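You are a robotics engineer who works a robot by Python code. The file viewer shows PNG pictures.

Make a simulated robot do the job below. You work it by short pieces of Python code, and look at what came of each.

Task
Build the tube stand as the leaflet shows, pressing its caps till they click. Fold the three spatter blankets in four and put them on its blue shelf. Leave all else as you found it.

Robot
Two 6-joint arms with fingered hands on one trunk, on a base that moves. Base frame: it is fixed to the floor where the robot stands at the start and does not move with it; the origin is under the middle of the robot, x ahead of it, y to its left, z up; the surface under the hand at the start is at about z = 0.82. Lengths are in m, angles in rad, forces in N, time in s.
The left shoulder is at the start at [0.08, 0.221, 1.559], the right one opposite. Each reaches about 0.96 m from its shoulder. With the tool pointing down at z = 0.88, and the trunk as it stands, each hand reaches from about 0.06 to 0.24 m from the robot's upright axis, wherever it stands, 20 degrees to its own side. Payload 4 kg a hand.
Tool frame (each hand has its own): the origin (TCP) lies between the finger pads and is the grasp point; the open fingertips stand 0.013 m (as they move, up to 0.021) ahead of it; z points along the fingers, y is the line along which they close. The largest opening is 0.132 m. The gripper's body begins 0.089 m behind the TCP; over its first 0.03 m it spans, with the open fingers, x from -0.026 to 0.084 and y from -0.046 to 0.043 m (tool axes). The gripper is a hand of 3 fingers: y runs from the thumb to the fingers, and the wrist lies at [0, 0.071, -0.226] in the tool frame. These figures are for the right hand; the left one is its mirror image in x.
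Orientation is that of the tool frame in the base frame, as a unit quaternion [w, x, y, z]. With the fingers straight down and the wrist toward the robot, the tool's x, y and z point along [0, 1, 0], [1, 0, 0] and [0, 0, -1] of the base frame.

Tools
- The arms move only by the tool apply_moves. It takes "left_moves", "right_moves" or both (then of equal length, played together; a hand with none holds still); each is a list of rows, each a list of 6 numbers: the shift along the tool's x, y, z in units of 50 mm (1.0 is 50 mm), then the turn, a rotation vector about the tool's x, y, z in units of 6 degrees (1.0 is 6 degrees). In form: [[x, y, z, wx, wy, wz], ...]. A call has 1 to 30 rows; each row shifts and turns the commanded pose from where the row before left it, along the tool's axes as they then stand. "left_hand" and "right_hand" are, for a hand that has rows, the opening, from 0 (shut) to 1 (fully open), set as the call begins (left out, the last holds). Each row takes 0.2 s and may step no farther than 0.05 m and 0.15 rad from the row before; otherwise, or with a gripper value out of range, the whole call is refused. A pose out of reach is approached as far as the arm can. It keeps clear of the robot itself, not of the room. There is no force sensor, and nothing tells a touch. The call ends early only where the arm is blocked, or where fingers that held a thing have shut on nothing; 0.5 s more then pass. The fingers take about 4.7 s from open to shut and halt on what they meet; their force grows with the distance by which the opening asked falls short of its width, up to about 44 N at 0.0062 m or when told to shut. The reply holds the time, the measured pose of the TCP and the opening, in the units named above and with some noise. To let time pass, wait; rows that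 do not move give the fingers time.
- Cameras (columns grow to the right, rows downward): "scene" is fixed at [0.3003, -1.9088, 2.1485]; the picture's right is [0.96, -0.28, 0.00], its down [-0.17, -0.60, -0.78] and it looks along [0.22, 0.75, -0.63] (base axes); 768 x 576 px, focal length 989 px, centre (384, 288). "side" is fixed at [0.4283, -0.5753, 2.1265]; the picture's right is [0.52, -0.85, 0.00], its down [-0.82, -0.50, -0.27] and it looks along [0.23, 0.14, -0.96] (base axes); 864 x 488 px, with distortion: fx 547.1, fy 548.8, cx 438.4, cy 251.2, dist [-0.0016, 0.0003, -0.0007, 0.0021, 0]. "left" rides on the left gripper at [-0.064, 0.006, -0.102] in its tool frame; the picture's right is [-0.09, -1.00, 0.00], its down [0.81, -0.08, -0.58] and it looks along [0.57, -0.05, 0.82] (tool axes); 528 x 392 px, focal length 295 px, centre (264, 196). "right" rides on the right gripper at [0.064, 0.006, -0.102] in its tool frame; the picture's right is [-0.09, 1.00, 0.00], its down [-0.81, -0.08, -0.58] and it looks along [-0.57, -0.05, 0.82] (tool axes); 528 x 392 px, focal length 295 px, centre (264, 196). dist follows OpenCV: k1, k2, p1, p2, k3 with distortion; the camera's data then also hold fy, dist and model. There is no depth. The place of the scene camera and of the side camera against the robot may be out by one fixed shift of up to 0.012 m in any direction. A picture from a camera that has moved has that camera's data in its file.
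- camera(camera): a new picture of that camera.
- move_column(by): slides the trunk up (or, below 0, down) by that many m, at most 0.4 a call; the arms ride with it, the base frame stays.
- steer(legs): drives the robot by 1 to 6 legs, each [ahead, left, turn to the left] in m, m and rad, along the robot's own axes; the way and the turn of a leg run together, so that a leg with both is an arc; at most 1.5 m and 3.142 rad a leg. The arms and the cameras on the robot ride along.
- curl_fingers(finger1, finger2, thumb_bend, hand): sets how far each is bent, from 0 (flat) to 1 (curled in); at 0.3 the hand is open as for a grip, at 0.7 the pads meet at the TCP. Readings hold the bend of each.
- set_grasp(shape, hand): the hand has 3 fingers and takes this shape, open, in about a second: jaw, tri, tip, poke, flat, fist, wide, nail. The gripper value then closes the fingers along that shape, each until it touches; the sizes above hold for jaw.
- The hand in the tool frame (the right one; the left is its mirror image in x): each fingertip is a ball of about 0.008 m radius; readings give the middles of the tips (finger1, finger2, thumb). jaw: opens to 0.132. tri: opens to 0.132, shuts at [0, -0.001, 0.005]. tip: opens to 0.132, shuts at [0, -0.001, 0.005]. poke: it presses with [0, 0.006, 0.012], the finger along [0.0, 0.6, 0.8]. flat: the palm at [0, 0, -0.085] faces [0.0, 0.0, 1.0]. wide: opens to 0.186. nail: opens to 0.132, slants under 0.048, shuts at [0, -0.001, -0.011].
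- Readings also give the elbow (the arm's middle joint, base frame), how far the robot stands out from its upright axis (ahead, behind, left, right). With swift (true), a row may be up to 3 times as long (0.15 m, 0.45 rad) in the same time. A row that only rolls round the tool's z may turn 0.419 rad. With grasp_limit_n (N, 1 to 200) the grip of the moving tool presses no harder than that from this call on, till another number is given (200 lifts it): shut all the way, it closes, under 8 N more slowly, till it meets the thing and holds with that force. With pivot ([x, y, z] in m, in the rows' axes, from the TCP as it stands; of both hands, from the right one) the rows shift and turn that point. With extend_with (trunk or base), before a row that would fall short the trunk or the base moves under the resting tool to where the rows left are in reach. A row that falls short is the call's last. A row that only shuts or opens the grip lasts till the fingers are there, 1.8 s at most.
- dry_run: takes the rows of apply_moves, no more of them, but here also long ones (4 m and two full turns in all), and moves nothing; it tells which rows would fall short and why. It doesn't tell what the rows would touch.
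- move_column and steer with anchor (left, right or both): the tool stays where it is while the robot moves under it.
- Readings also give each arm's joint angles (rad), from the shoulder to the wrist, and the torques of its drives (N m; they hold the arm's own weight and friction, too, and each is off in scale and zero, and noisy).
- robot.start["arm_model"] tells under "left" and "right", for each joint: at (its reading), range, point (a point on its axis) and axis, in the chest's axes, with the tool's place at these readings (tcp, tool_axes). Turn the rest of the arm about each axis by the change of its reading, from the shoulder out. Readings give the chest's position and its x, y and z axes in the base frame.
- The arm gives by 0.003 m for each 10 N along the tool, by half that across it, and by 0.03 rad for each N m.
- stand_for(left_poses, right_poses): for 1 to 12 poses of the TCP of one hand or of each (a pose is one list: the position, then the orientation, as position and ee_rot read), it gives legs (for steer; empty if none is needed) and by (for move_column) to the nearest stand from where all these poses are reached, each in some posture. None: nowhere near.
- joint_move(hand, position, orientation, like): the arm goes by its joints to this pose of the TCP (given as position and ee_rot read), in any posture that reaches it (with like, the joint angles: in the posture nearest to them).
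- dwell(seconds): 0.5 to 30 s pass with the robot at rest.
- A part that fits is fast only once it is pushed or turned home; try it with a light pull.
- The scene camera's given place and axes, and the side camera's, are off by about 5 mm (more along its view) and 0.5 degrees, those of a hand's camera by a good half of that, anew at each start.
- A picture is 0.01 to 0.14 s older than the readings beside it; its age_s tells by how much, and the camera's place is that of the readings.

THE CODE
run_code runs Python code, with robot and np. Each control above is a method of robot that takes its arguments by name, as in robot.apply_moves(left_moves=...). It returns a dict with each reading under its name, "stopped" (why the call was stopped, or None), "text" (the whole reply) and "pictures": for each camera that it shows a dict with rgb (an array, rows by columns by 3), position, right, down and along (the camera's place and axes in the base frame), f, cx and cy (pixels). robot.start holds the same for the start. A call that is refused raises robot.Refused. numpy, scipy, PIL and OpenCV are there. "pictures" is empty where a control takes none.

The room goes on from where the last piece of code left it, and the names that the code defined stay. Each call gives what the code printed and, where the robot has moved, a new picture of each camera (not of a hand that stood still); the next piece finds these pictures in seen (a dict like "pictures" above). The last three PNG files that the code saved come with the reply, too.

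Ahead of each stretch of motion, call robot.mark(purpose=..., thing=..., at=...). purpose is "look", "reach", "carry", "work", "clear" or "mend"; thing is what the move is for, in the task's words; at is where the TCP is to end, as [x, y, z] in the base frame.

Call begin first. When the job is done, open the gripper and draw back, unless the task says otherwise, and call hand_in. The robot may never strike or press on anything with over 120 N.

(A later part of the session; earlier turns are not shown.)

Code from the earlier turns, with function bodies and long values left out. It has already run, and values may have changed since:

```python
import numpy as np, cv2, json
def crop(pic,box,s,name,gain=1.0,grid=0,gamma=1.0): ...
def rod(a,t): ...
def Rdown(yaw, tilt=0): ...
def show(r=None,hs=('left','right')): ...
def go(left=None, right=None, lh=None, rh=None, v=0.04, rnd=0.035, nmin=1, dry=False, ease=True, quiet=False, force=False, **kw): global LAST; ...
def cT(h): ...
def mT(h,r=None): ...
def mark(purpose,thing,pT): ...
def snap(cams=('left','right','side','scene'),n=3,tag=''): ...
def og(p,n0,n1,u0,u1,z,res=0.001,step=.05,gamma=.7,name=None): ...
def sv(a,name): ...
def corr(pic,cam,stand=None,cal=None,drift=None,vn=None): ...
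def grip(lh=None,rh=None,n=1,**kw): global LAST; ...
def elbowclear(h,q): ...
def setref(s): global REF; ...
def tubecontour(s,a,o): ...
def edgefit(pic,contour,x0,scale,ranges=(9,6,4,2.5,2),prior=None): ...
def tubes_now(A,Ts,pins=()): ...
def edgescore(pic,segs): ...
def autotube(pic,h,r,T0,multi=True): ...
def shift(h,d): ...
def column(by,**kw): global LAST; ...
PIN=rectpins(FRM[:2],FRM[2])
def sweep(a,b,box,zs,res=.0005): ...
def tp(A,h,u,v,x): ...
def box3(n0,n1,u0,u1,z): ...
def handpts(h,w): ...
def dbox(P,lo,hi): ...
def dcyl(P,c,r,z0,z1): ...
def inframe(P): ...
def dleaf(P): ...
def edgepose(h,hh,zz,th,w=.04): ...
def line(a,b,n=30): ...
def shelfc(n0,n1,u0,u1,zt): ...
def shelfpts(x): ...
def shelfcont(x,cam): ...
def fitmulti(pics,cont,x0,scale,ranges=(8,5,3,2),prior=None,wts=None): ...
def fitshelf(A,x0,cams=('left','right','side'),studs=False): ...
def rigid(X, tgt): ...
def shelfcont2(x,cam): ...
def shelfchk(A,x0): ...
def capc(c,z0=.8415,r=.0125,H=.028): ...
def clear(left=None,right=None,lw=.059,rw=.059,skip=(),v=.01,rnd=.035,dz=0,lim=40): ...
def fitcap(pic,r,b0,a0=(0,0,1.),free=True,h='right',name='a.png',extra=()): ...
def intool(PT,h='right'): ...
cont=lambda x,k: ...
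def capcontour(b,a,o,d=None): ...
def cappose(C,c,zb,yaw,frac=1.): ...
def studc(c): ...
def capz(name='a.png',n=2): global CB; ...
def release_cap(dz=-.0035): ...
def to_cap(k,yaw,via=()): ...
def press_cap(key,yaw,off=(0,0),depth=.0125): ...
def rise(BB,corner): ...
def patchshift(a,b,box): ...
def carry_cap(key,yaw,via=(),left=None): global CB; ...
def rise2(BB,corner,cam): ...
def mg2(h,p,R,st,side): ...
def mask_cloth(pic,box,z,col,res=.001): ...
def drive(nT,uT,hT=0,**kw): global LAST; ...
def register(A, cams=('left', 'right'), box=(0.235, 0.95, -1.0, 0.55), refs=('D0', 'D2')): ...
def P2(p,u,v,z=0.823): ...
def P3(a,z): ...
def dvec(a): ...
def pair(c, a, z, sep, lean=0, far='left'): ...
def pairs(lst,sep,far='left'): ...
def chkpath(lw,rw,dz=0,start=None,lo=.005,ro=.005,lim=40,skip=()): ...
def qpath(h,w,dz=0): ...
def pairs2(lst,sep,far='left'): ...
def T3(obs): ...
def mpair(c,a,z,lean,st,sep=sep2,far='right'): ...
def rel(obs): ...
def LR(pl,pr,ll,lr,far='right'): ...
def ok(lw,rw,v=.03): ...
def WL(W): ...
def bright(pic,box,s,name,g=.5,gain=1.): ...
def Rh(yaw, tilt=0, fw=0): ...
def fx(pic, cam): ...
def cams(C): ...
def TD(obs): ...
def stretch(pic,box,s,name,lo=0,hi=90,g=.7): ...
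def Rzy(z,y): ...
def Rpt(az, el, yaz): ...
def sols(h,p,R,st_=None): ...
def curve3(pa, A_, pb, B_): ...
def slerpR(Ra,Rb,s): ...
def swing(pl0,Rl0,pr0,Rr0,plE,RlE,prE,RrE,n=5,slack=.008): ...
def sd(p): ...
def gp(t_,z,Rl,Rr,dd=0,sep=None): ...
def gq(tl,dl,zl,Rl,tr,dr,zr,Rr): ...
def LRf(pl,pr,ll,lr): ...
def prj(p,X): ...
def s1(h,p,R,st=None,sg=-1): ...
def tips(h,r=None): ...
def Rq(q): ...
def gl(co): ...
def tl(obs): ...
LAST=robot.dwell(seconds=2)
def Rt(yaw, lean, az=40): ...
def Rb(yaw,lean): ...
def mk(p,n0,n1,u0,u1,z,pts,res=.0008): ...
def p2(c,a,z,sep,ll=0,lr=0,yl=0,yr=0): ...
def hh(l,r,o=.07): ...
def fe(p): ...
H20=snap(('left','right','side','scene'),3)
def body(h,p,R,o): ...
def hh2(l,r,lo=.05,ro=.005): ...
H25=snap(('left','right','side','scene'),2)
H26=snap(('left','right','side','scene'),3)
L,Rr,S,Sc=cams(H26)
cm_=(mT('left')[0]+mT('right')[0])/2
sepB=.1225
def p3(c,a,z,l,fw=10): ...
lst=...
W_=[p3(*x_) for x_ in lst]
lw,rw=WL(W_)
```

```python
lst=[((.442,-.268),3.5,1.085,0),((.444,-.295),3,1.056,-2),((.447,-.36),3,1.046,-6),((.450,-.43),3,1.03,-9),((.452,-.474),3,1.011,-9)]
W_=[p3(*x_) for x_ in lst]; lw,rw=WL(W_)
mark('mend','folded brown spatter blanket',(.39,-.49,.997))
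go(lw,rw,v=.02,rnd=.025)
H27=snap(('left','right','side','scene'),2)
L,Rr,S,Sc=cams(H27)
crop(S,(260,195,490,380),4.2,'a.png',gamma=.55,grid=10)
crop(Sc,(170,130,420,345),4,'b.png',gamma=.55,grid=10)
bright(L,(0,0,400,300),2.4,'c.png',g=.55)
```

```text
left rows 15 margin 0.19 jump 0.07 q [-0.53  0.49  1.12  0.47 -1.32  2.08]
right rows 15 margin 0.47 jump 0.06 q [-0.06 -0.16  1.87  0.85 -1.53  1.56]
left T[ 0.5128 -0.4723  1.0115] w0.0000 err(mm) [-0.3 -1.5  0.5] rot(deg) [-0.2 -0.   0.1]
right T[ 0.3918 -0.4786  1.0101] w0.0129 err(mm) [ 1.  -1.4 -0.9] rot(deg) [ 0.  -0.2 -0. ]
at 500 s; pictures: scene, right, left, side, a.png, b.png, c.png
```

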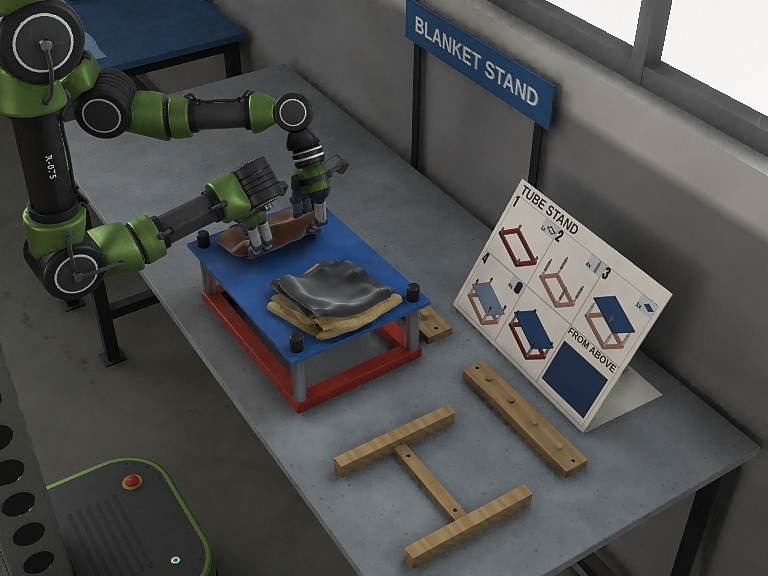

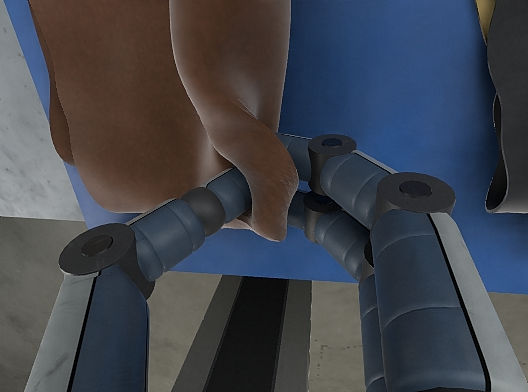

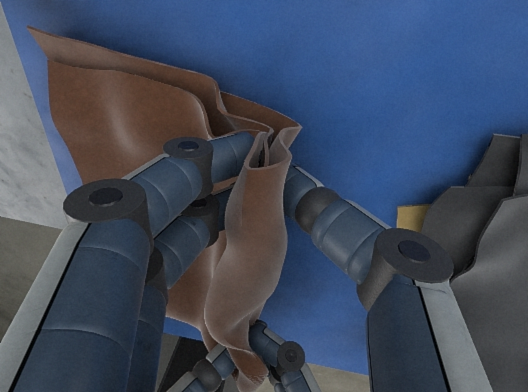

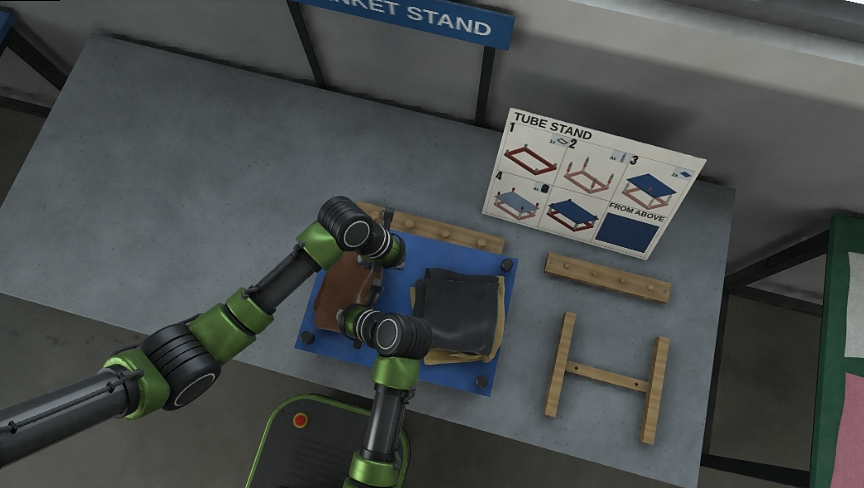

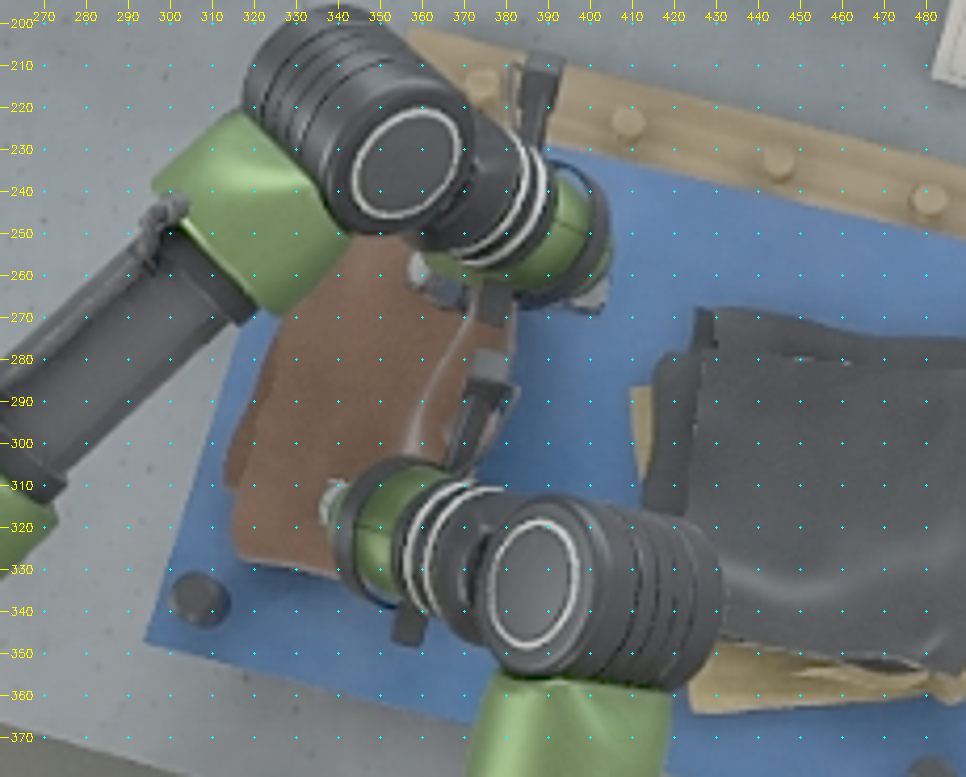

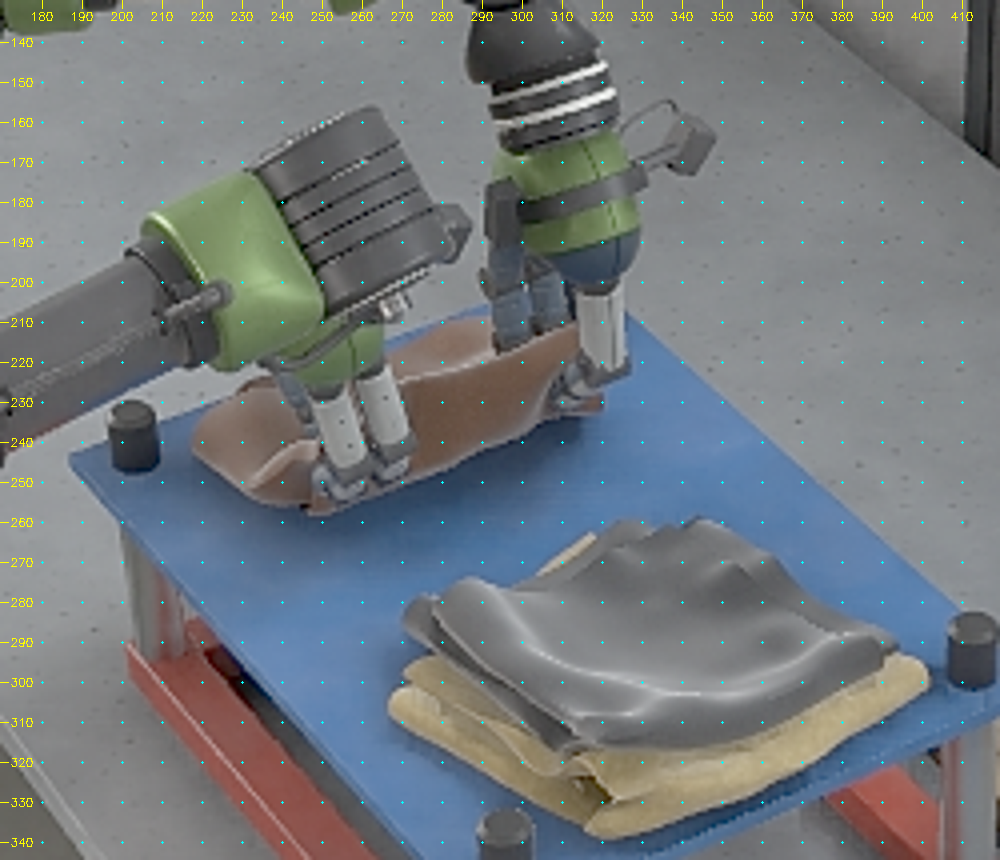

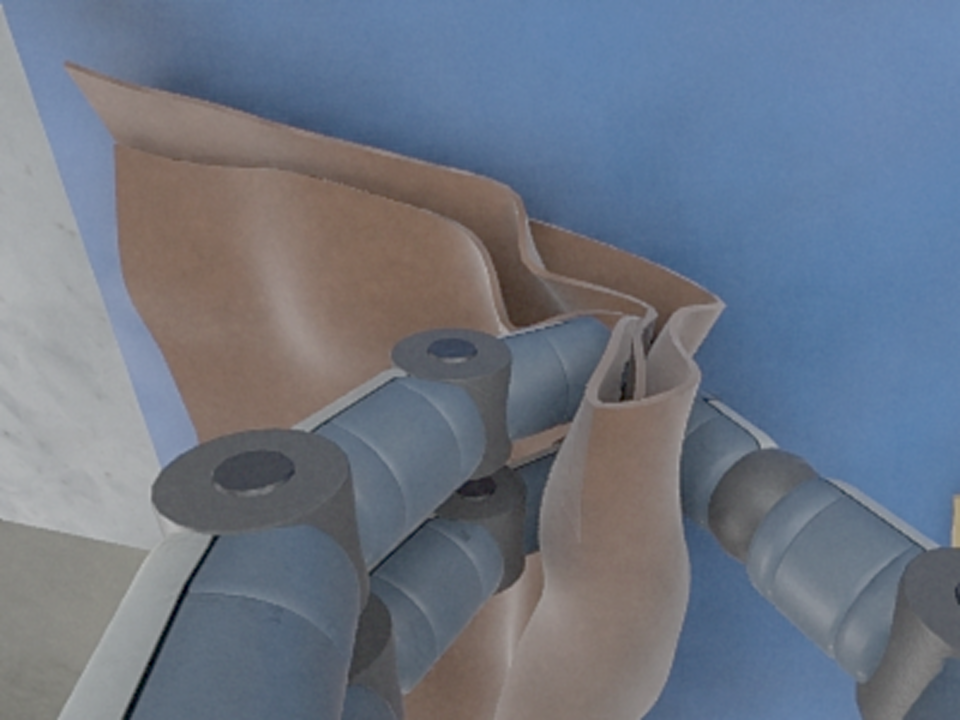

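```python
f_=p3((.453,-.486),3,.998,-9)
f_=(f_[0],(f_[1][0]+[0,0,.005],f_[1][1]))
mark('mend','folded brown spatter blanket',f_[1][0])
go([f_[0]],[f_[1]],v=.01,ease=False)
mark('clear','folded brown spatter blanket',f_[1][0]+[0,-.03,.1])
grip(.24,.38,n=2)
print(LAST['right_fingertips'],LAST['right_bend'])
H28=snap(('left','right','side','scene'),2)
L,Rr,S,Sc=cams(H28)
crop(Rr,(100,40,430,300),3,'a.png',gamma=.6,grid=20)
crop(Sc,(170,130,420,345),4,'b.png',gamma=.55,grid=10)
```

```text
left rows 2 margin 0.71 jump 0.07 q [-0.54  0.51  1.03  0.47 -1.27  2.07]
right rows 2 margin 0.47 jump 0.02 q [-0.02 -0.16  1.84  0.86 -1.54  1.52]
left T[ 0.5145 -0.4845  0.998 ] w0.0000 err(mm) [ 0.3 -1.7  0. ] rot(deg) [-0.2 -0.   0.2]
right T[ 0.3928 -0.4907  1.0023] w0.0129 err(mm) [ 0.9 -1.5 -0.7] rot(deg) [ 0.  -0.2 -0. ]
left T[ 0.5145 -0.4829  0.9984] w0.0320 err(mm) [ 0.4 -0.1  0.4] rot(deg) [-0.3  0.1  0.1]
right T[ 0.3926 -0.4894  1.0015] w0.0311 err(mm) [ 0.8 -0.2 -1.5] rot(deg) [ 0.  -0.2 -0. ]
[[0.012, 0.0206, 0.0046], [-0.0121, 0.0217, 0.0054], [0.0005, -0.0237, 0.0028]] [0.62, 0.62, 0.61]
at 503 s; pictures: scene, right, left, side, a.png, b.png
```

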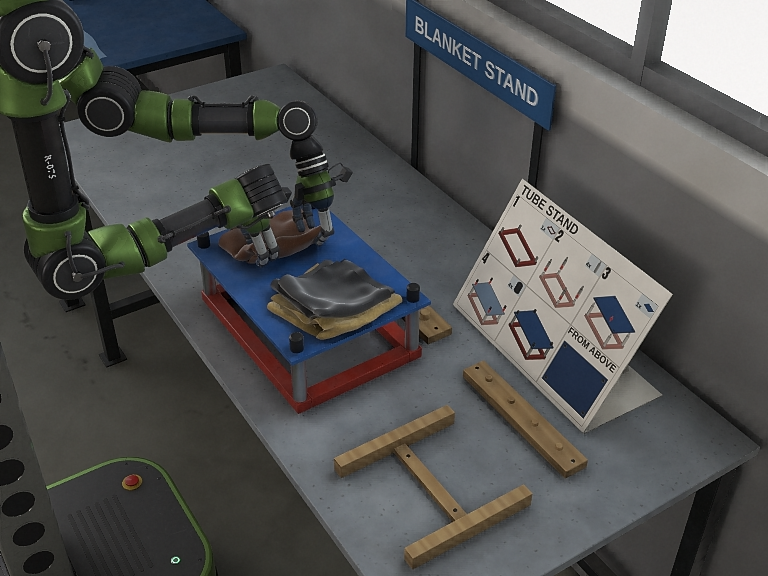

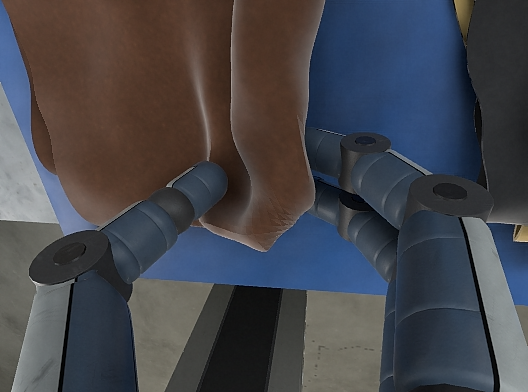

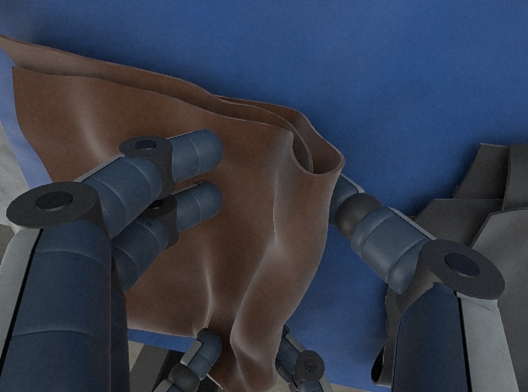

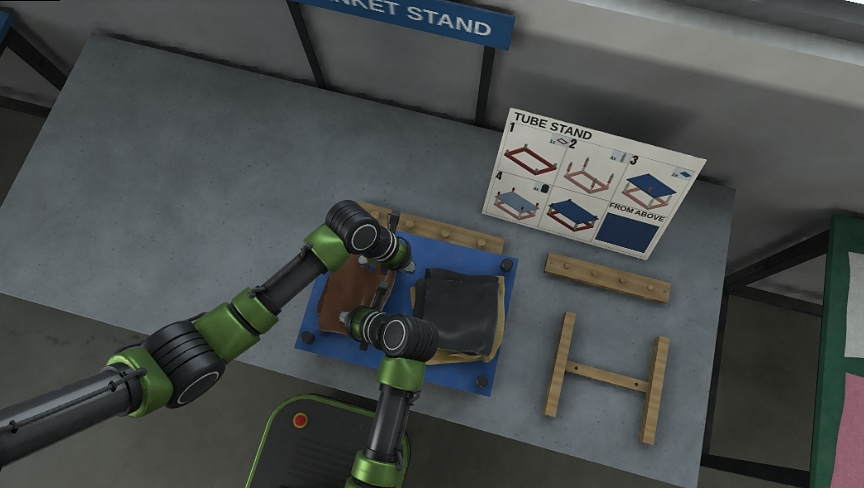

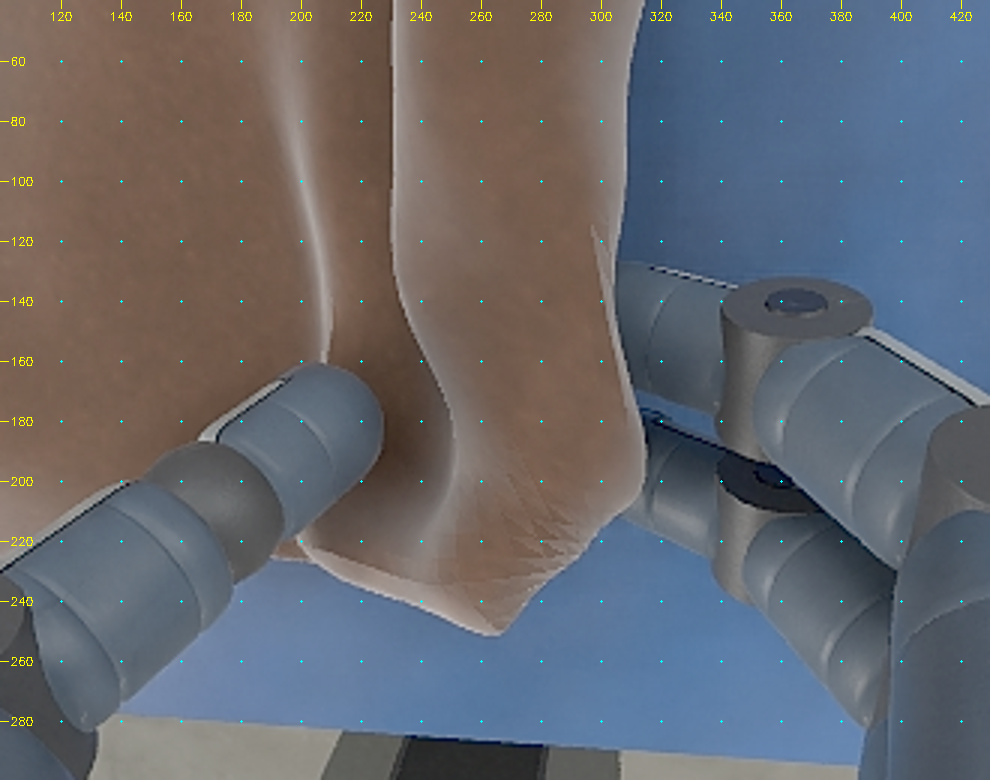

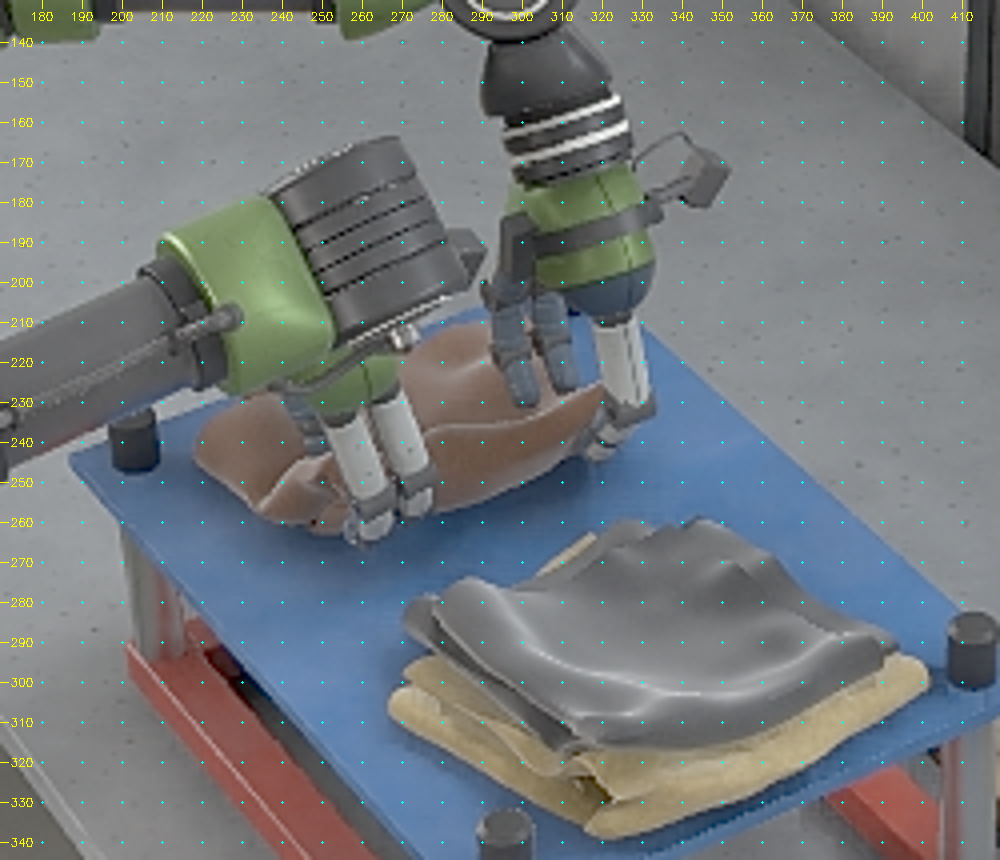

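```python
LAST=robot.dwell(seconds=1.0); show(); print(LAST['right_fingertips'],LAST['right_bend'])
print(LAST['text'][:300])
H29=snap(('right',),2)
crop(H29['right'],(100,40,430,300),3,'a.png',gamma=.6,grid=20)
```

```text
left T[ 0.5147 -0.483   0.9984] w0.0320 err(mm) [ 0.6 -0.2  0.4] rot(deg) [-0.3  0.1  0.1]
right T[ 0.3926 -0.4895  1.0014] w0.0293 err(mm) [ 0.8 -0.3 -1.6] rot(deg) [ 0.  -0.1 -0. ]
[[0.0124, 0.0225, 0.0051], [-0.0121, 0.0217, 0.0054], [0.0003, -0.023, 0.0044]] [0.62, 0.62, 0.62]
time_s: 504.2
left_position: [0.6296, -0.3191, 0.9984]
left_ee_rot: [-0.014, -0.168, 0.983, 0.075]
left_gripper_width: 0.032
left_shape: jaw
left_bend: [0.6, 0.6, 0.6]
left_fingertips: [[-0.0118, 0.0237, 0.0054], [0.0122, 0.0242, 0.0041], [0.0001, -0.0254, 0.0038]]
left_joint angles: [-0.546, 0.501,
at 504 s; pictures: scene, side, a.png
```

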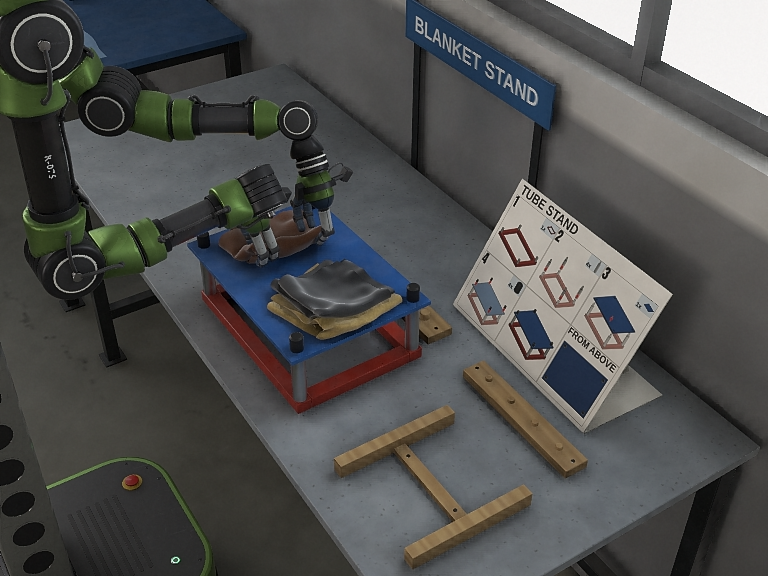

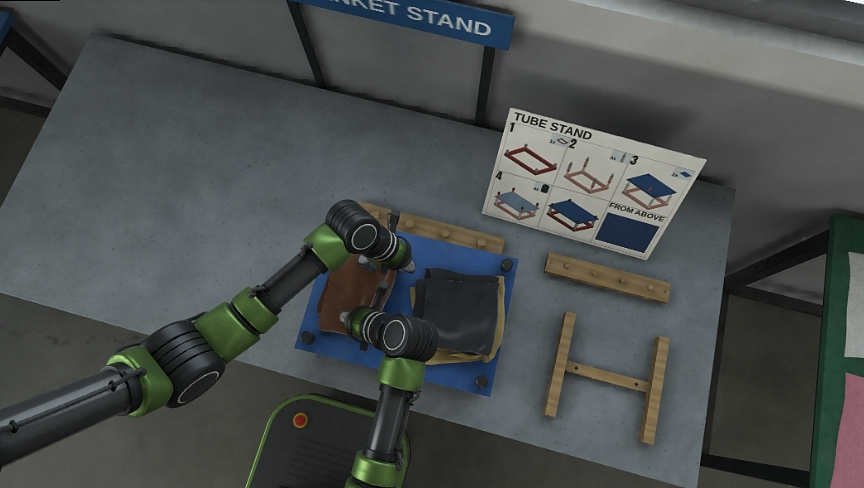

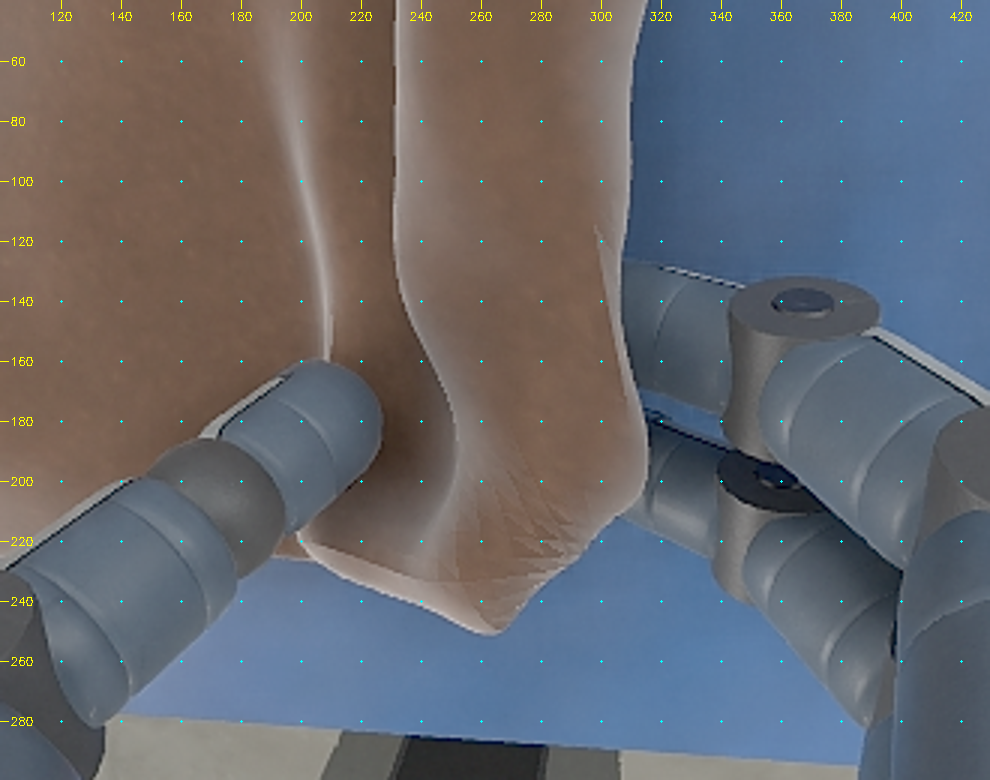

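```python
(pl0,Rl0),(pr0,Rr0)=cT('left'),cT('right')
fw_=np.r_[dvec(-87),0]
Wl,Wr=p3((.4537,-.499),3,1.006,-5)
lw=[(Wl[0]-[0,0,.002],Wl[1])]; rw=[(Wr[0]+[0,0,.005],Wr[1])]
clear(lw,rw,.05,.06)
mark('clear','folded brown spatter blanket',rw[-1][0]+[0,0,.1])
go(lw,rw,lh=.38,rh=.45,v=.005,ease=False)
H30=snap(('left','right','scene'),2)
L,Rr,S,Sc=cams(H30)
crop(Sc,(170,130,420,345),4,'b.png',gamma=.55,grid=10)
```

```text
left margin 0.74 jump 0.02 elbow 0.331 {'shelf': (14.6, 0.0, 0.0)}
right margin 0.44 jump 0.02 elbow 0.178 {'shelf': (16.3, 0.0, 9.0)}
hand-hand 9
left rows 5 margin 0.74 jump 0.02 q [-0.54  0.51  1.05  0.53 -1.25  2.05]
right rows 5 margin 0.44 jump 0.01 q [-0.03 -0.16  1.89  0.79 -1.56  1.56]
left T[ 0.5153 -0.4957  1.0036] w0.0497 err(mm) [ 0.4  0.  -0.4] rot(deg) [-0.  -0.2  0.1]
right T[ 0.3931 -0.5022  1.0096] w0.0589 err(mm) [ 0.6 -0.  -1.4] rot(deg) [ 0.2  0.2 -0.4]
at 506 s; pictures: scene, right, left, side, b.png
```

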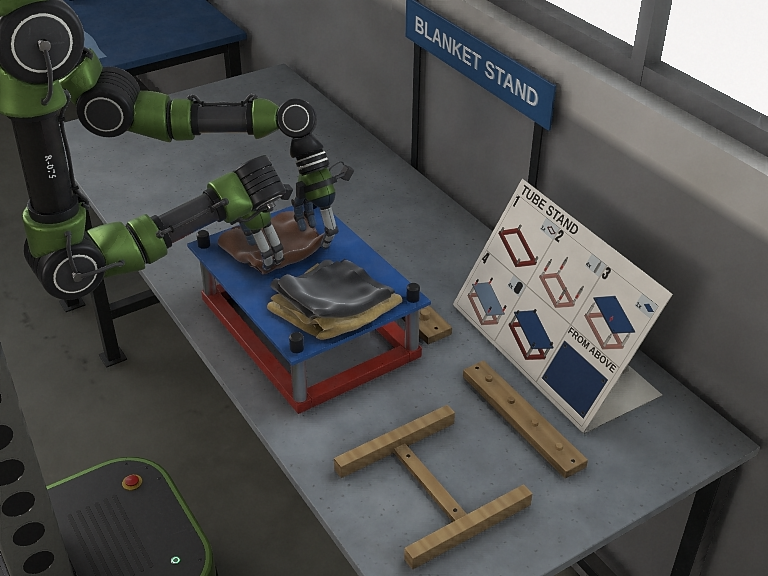

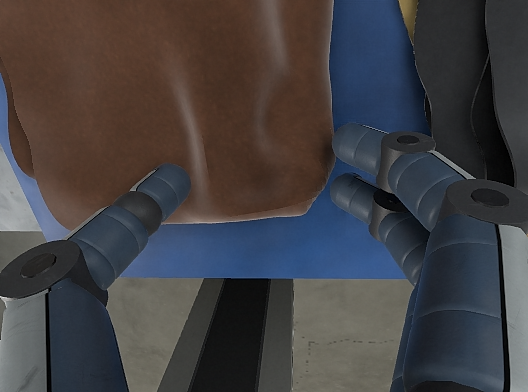

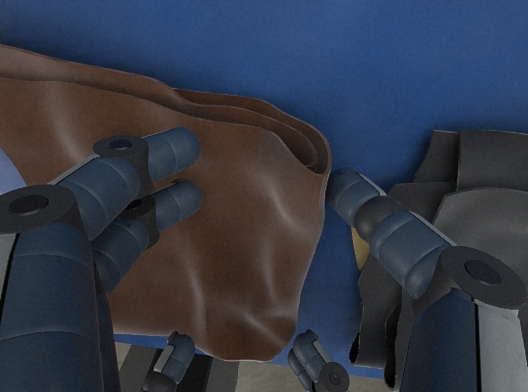

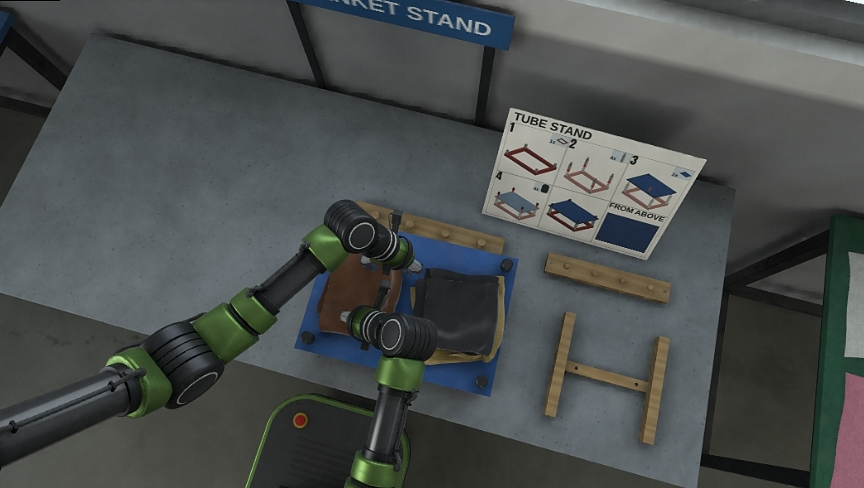

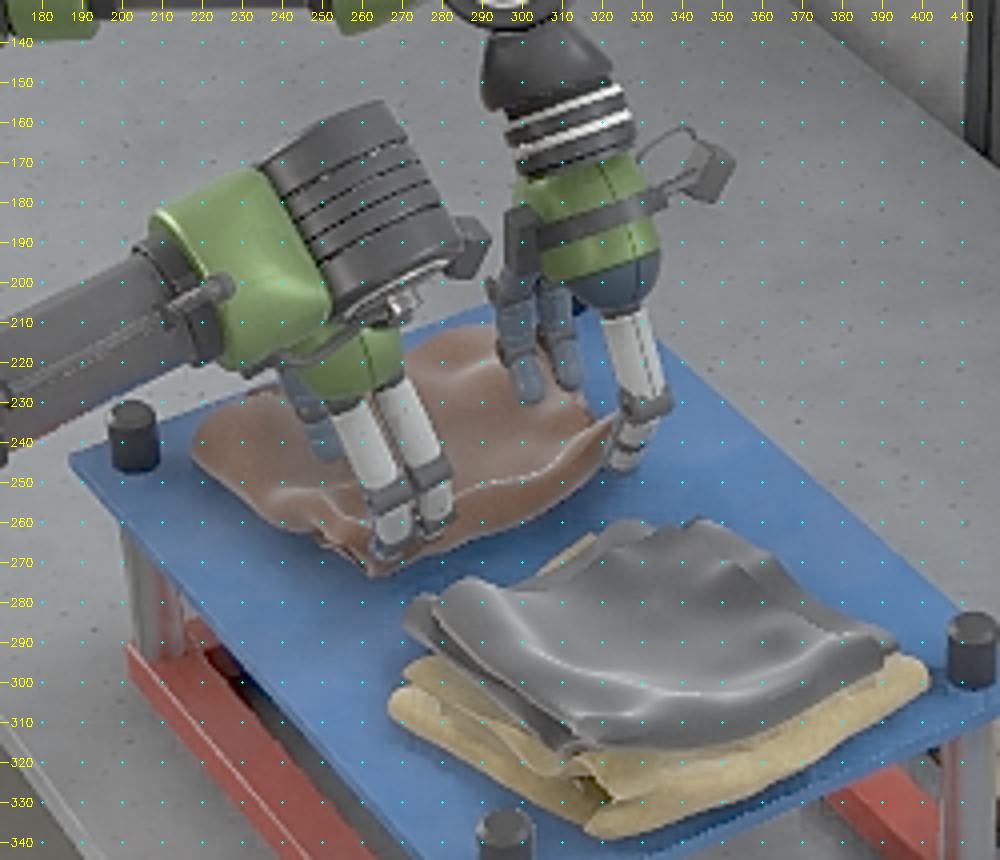

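```python
lw=[(np.array([.517,-.508,1.018]),Rt(93,-3,-87)),(np.array([.522,-.51,1.06]),Rdown(93)),(np.array([.52,-.44,1.125]),Rdown(97)),(np.array([.43,-.22,1.16]),Rh(100,0,8))]
rw=[(np.array([.392,-.510,1.028]),Rh(-87,0,10)),(np.array([.383,-.522,1.07]),Rh(-89,0,11)),(np.array([.37,-.58,1.13]),Rh(-95,0,16)),(np.array([.33,-.70,1.17]),Rh(-103,0,24))]
qpath('left',lw); qpath('right',rw); clear(lw,rw,.05,.06)
if ok(lw,rw,.03):
    mark('clear','folded brown spatter blanket',rw[-1][0])
    go(lw,rw,v=.03,rnd=.02)
H31=snap(('left','right','side','scene'),4)
L,Rr,S,Sc=cams(H31)
crop(S,(280,195,530,405),4,'a.png',gamma=.55,grid=10)
crop(Sc,(170,150,440,360),3.8,'b.png',gamma=.55,grid=10)
```

```text
left [ 0.517 -0.508  1.018] [-0.54  0.52  1.08  0.56 -1.25  2.06] m 0.75 ec 0.33
   left [ 0.522 -0.51   1.06 ] [-0.52  0.51  1.2   0.6  -1.34  2.1 ] m 0.67 ec 0.33
   left [ 0.52  -0.44   1.125] [-0.41  0.43  1.52  0.59 -1.56  2.2 ] m 0.45 ec 0.32
   left [ 0.43 -0.22  1.16] [ 0.03  0.06  2.14  0.74 -1.86  1.99] m 0.15 ec 0.24
   right [ 0.392 -0.51   1.028] [-0.07 -0.16  1.96  0.68 -1.59  1.64] m 0.41 ec 0.18
   right [ 0.383 -0.522  1.07 ] [-0.04 -0.18  2.1   0.69 -1.67  1.7 ] m 0.34 ec 0.17
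   right [ 0.37 -0.58  1.13] [ 0.17 -0.23  2.31  0.76 -1.78  1.69] m 0.23 ec 0.15
   right [ 0.33 -0.7   1.17] [ 0.72 -0.26  2.42  0.99 -1.99  1.45] m 0.01 ec 0.13
left margin 0.15 jump 0.04 elbow 0.241 {'shelf': (23.4, 0.0, 0.0)}
right margin 0.01 jump 0.03 elbow 0.127 {'shelf': (27.8, 0.0, 9.0)}
hand-hand 9
dry: OK 15
left rows 15 margin 0.15 jump 0.11 q [ 0.03  0.06  2.14  0.74 -1.86  1.99]
right rows 15 margin 0.01 jump 0.09 q [ 0.72 -0.26  2.42  0.99 -1.99  1.45]
left T[ 0.4298 -0.2193  1.16  ] w0.0497 err(mm) [-0.2  0.7  0. ] rot(deg) [ 0.1 -0.  -0.1]
right T[ 0.3306 -0.6996  1.1682] w0.0589 err(mm) [ 0.6  0.4 -1.8] rot(deg) [ 0.1  0.  -0.1]
at 509 s; pictures: scene, right, left, side, a.png, b.png
```

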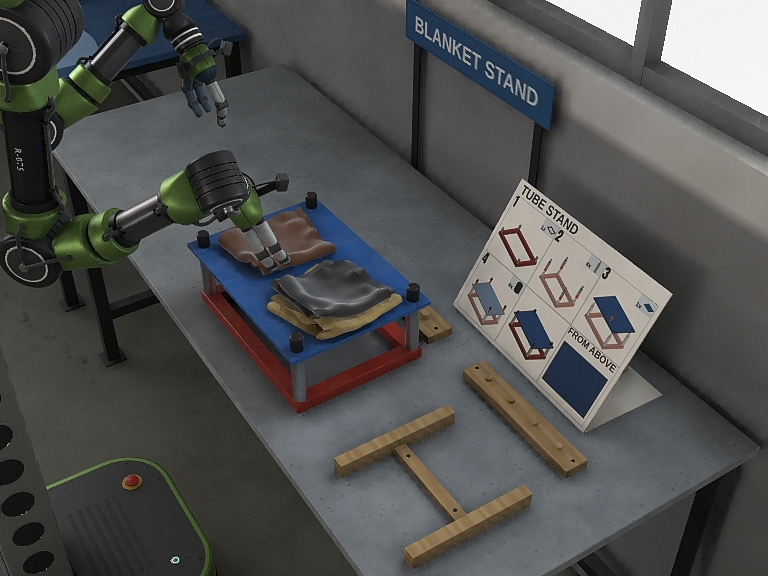

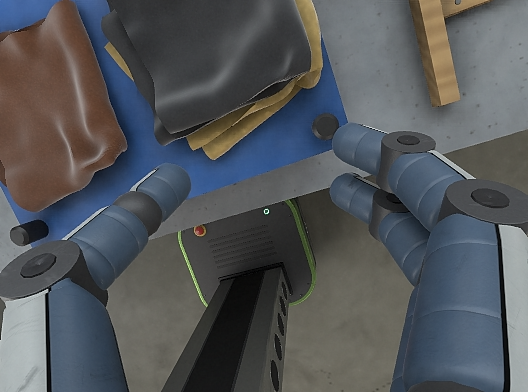

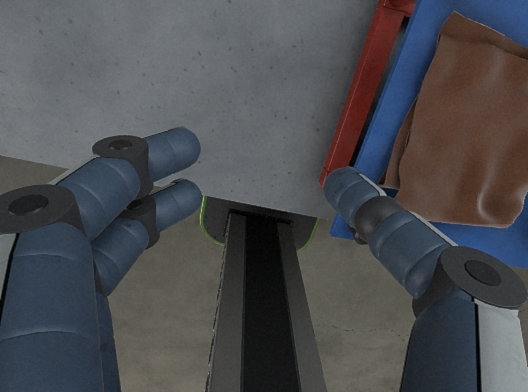

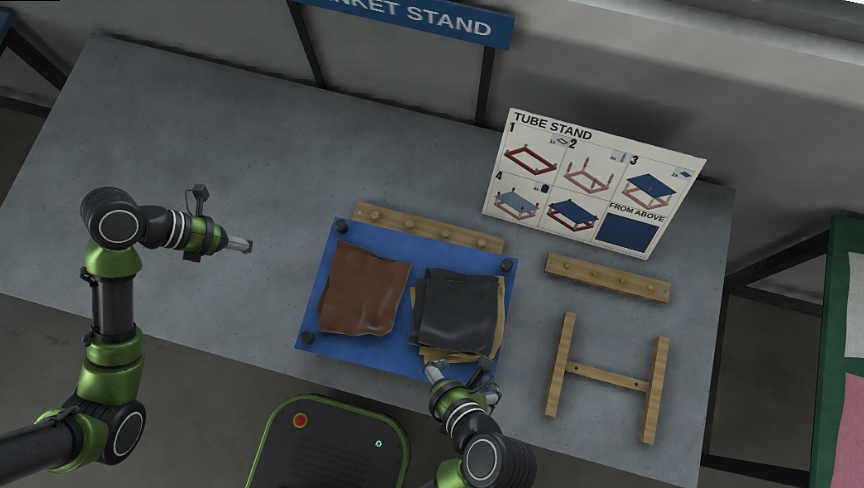

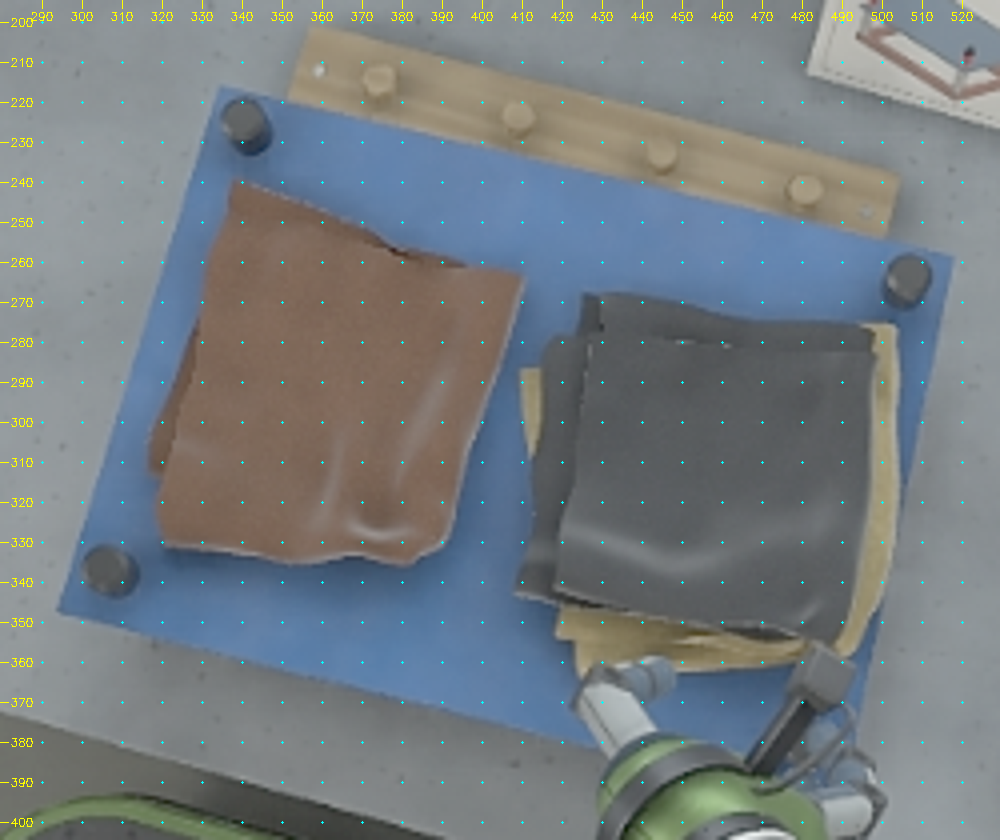

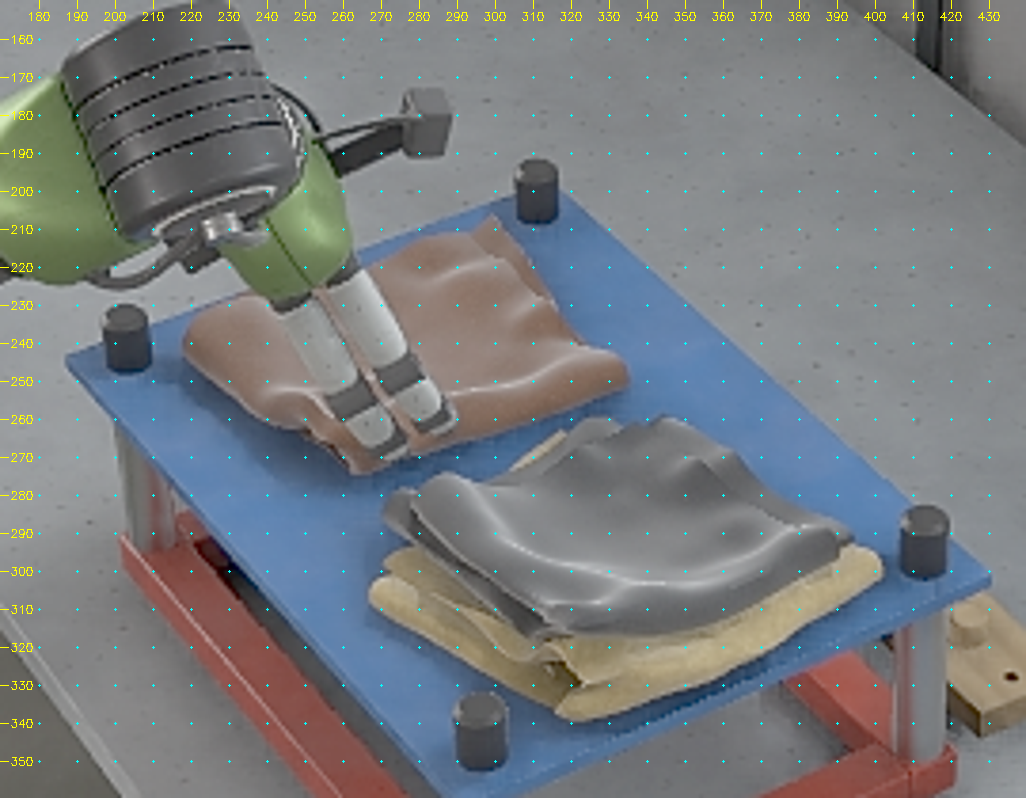

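```python
St=corr(H31['side'],'side'); Sct=corr(H31['scene'],'scene')
print('brown corners',[P2(St,*q,z)[:2].round(3).tolist() for q,z in(((338,240),.975),((410,263),.985),((385,335),.99),((321,331),.995))])
print('yellow right',[P2(St,*q,.99)[:2].round(3).tolist() for q in((503,277),(504,320),(500,344))],'shelf right edge',[P2(St,*q,.9678)[:2].round(3).tolist() for q in((518,259),(490,395))])
for k,(a_,b_) in dict(FL=((340,224.5),(310.5,195)),FR=((507,263.5),(413.5,287)),NL=((306,337.5),(202.5,234))).items(): print(k,T3([(St,*a_),(Sct,*b_)]),PIN[k])
s_=robot.start['pictures']
sv(np.vstack([s_['side']['rgb'],H31['side']['rgb']]),'a.png')
sv(np.hstack([s_['scene']['rgb'],H31['scene']['rgb']]),'b.png')
sv(og(St,.26,.62,-.80,-.32,.99,res=.0005,gamma=.55),'c.png')
```

```text
brown corners [[0.533, -0.37], [0.521, -0.538], [0.359, -0.531], [0.332, -0.402]]
yellow right [[0.542, -0.739], [0.453, -0.761], [0.403, -0.765]] shelf right edge [[0.595, -0.762], [0.3, -0.77]]
FL (array([ 0.5613, -0.3692,  0.9976]), array([0.3, 0.3])) [ 0.5614 -0.3707]
FR (array([ 0.5714, -0.7398,  0.996 ]), array([0.2, 0.2])) [ 0.5703 -0.7406]
NL (array([ 0.3111, -0.3765,  0.9973]), array([0.1, 0.1])) [ 0.3115 -0.3768]
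at 509 s; pictures: a.png, b.png, c.png
```

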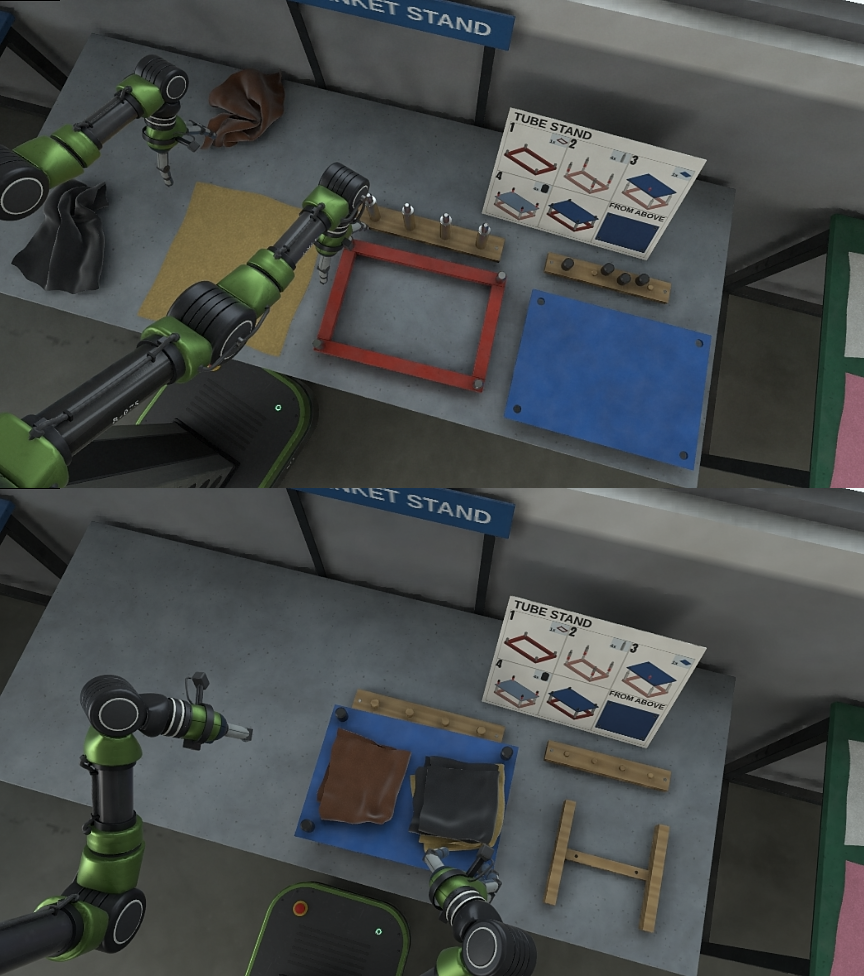

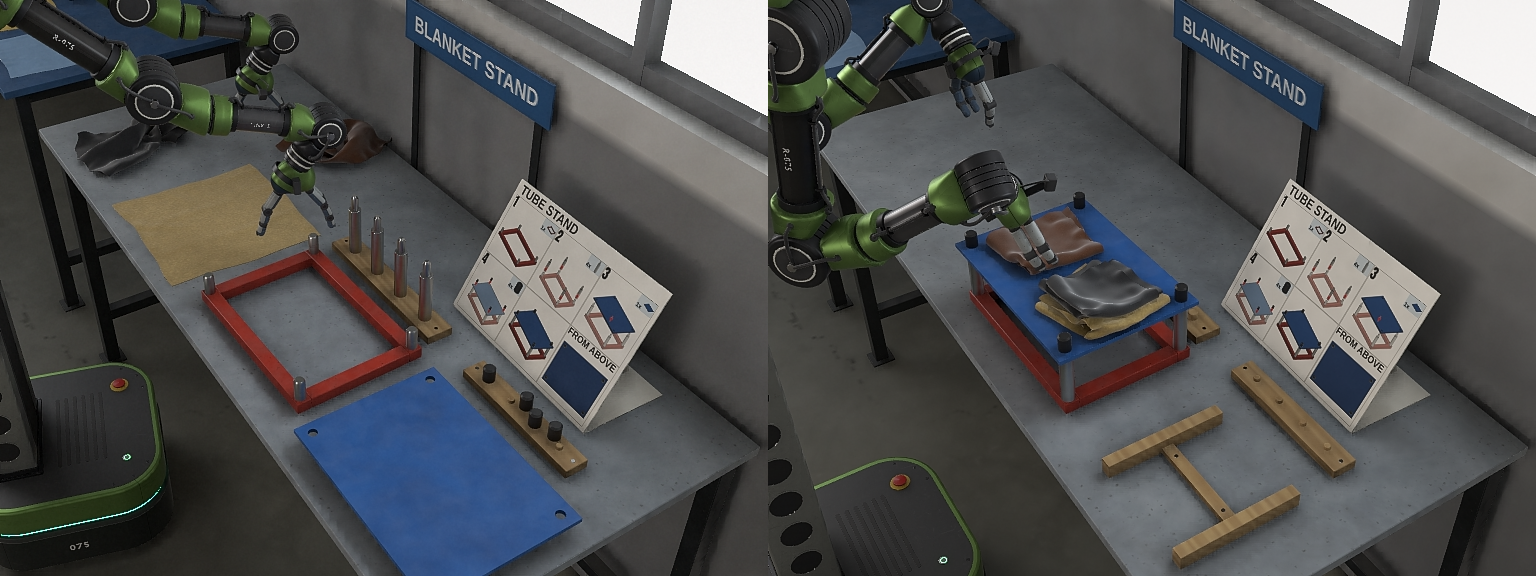

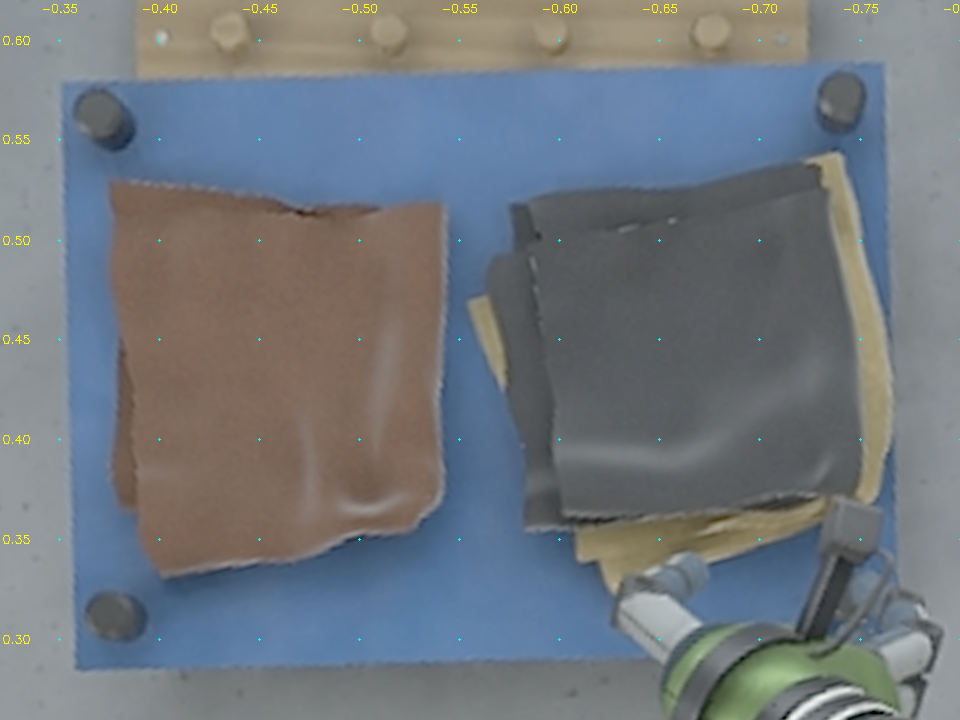

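```python
lw=[(np.array([.35,-.17,1.19]),Rh(100,0,22))]
rw=[(np.array([.30,-.665,1.215]),Rh(-104,0,36))]
qpath('left',lw); qpath('right',rw); clear(lw,rw,.13,.13)
if ok(lw,rw,.015):
    mark('clear','tube stand with the folded spatter blankets',rw[-1][0])
    go(lw,rw,lh=1,rh=1,v=.01)
show()
```

```text
left [ 0.35 -0.17  1.19] [ 0.27 -0.25  2.49  0.84 -1.84  1.72] m 0.08 ec 0.14
   right [ 0.3   -0.665  1.215] [ 0.83 -0.47  2.62  1.12 -1.91  1.31] m -0.05 ec 0.06
left margin 0.08 jump 0.04 elbow 0.144 {}
right margin -0.05 jump 0.02 elbow 0.059 {}
hand-hand 169
dry: right hand would fall short: row 6, 7, 8 (row 6: joint 3 at its end (1 is at the shoulder); short by 0.01 m and 0.035 rad; the last pose is in reach with the trunk moved by -0.45 m; with extend_with the robot looks for a place from which the rows are in reach)
left fingertips at the last pose, as now bent (base frame): [[0.381, -0.03, 1.187], [0.361, -0.04, 1.179], [0.4, -0.095, 1.188]]
right fingertips at the last pose, as now bent (base frame): [[0.491, -0.591, 1.211], [0.471, -0.591, 1.197],  8
left T[ 0.4298 -0.2193  1.16  ] w0.0497 err(mm) [-0.2  0.7  0. ] rot(deg) [ 0.1 -0.  -0.1]
right T[ 0.3306 -0.6996  1.1682] w0.0589 err(mm) [ 0.6  0.4 -1.8] rot(deg) [ 0.1  0.  -0.1]
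at 509 s; pictures: scene, side
```

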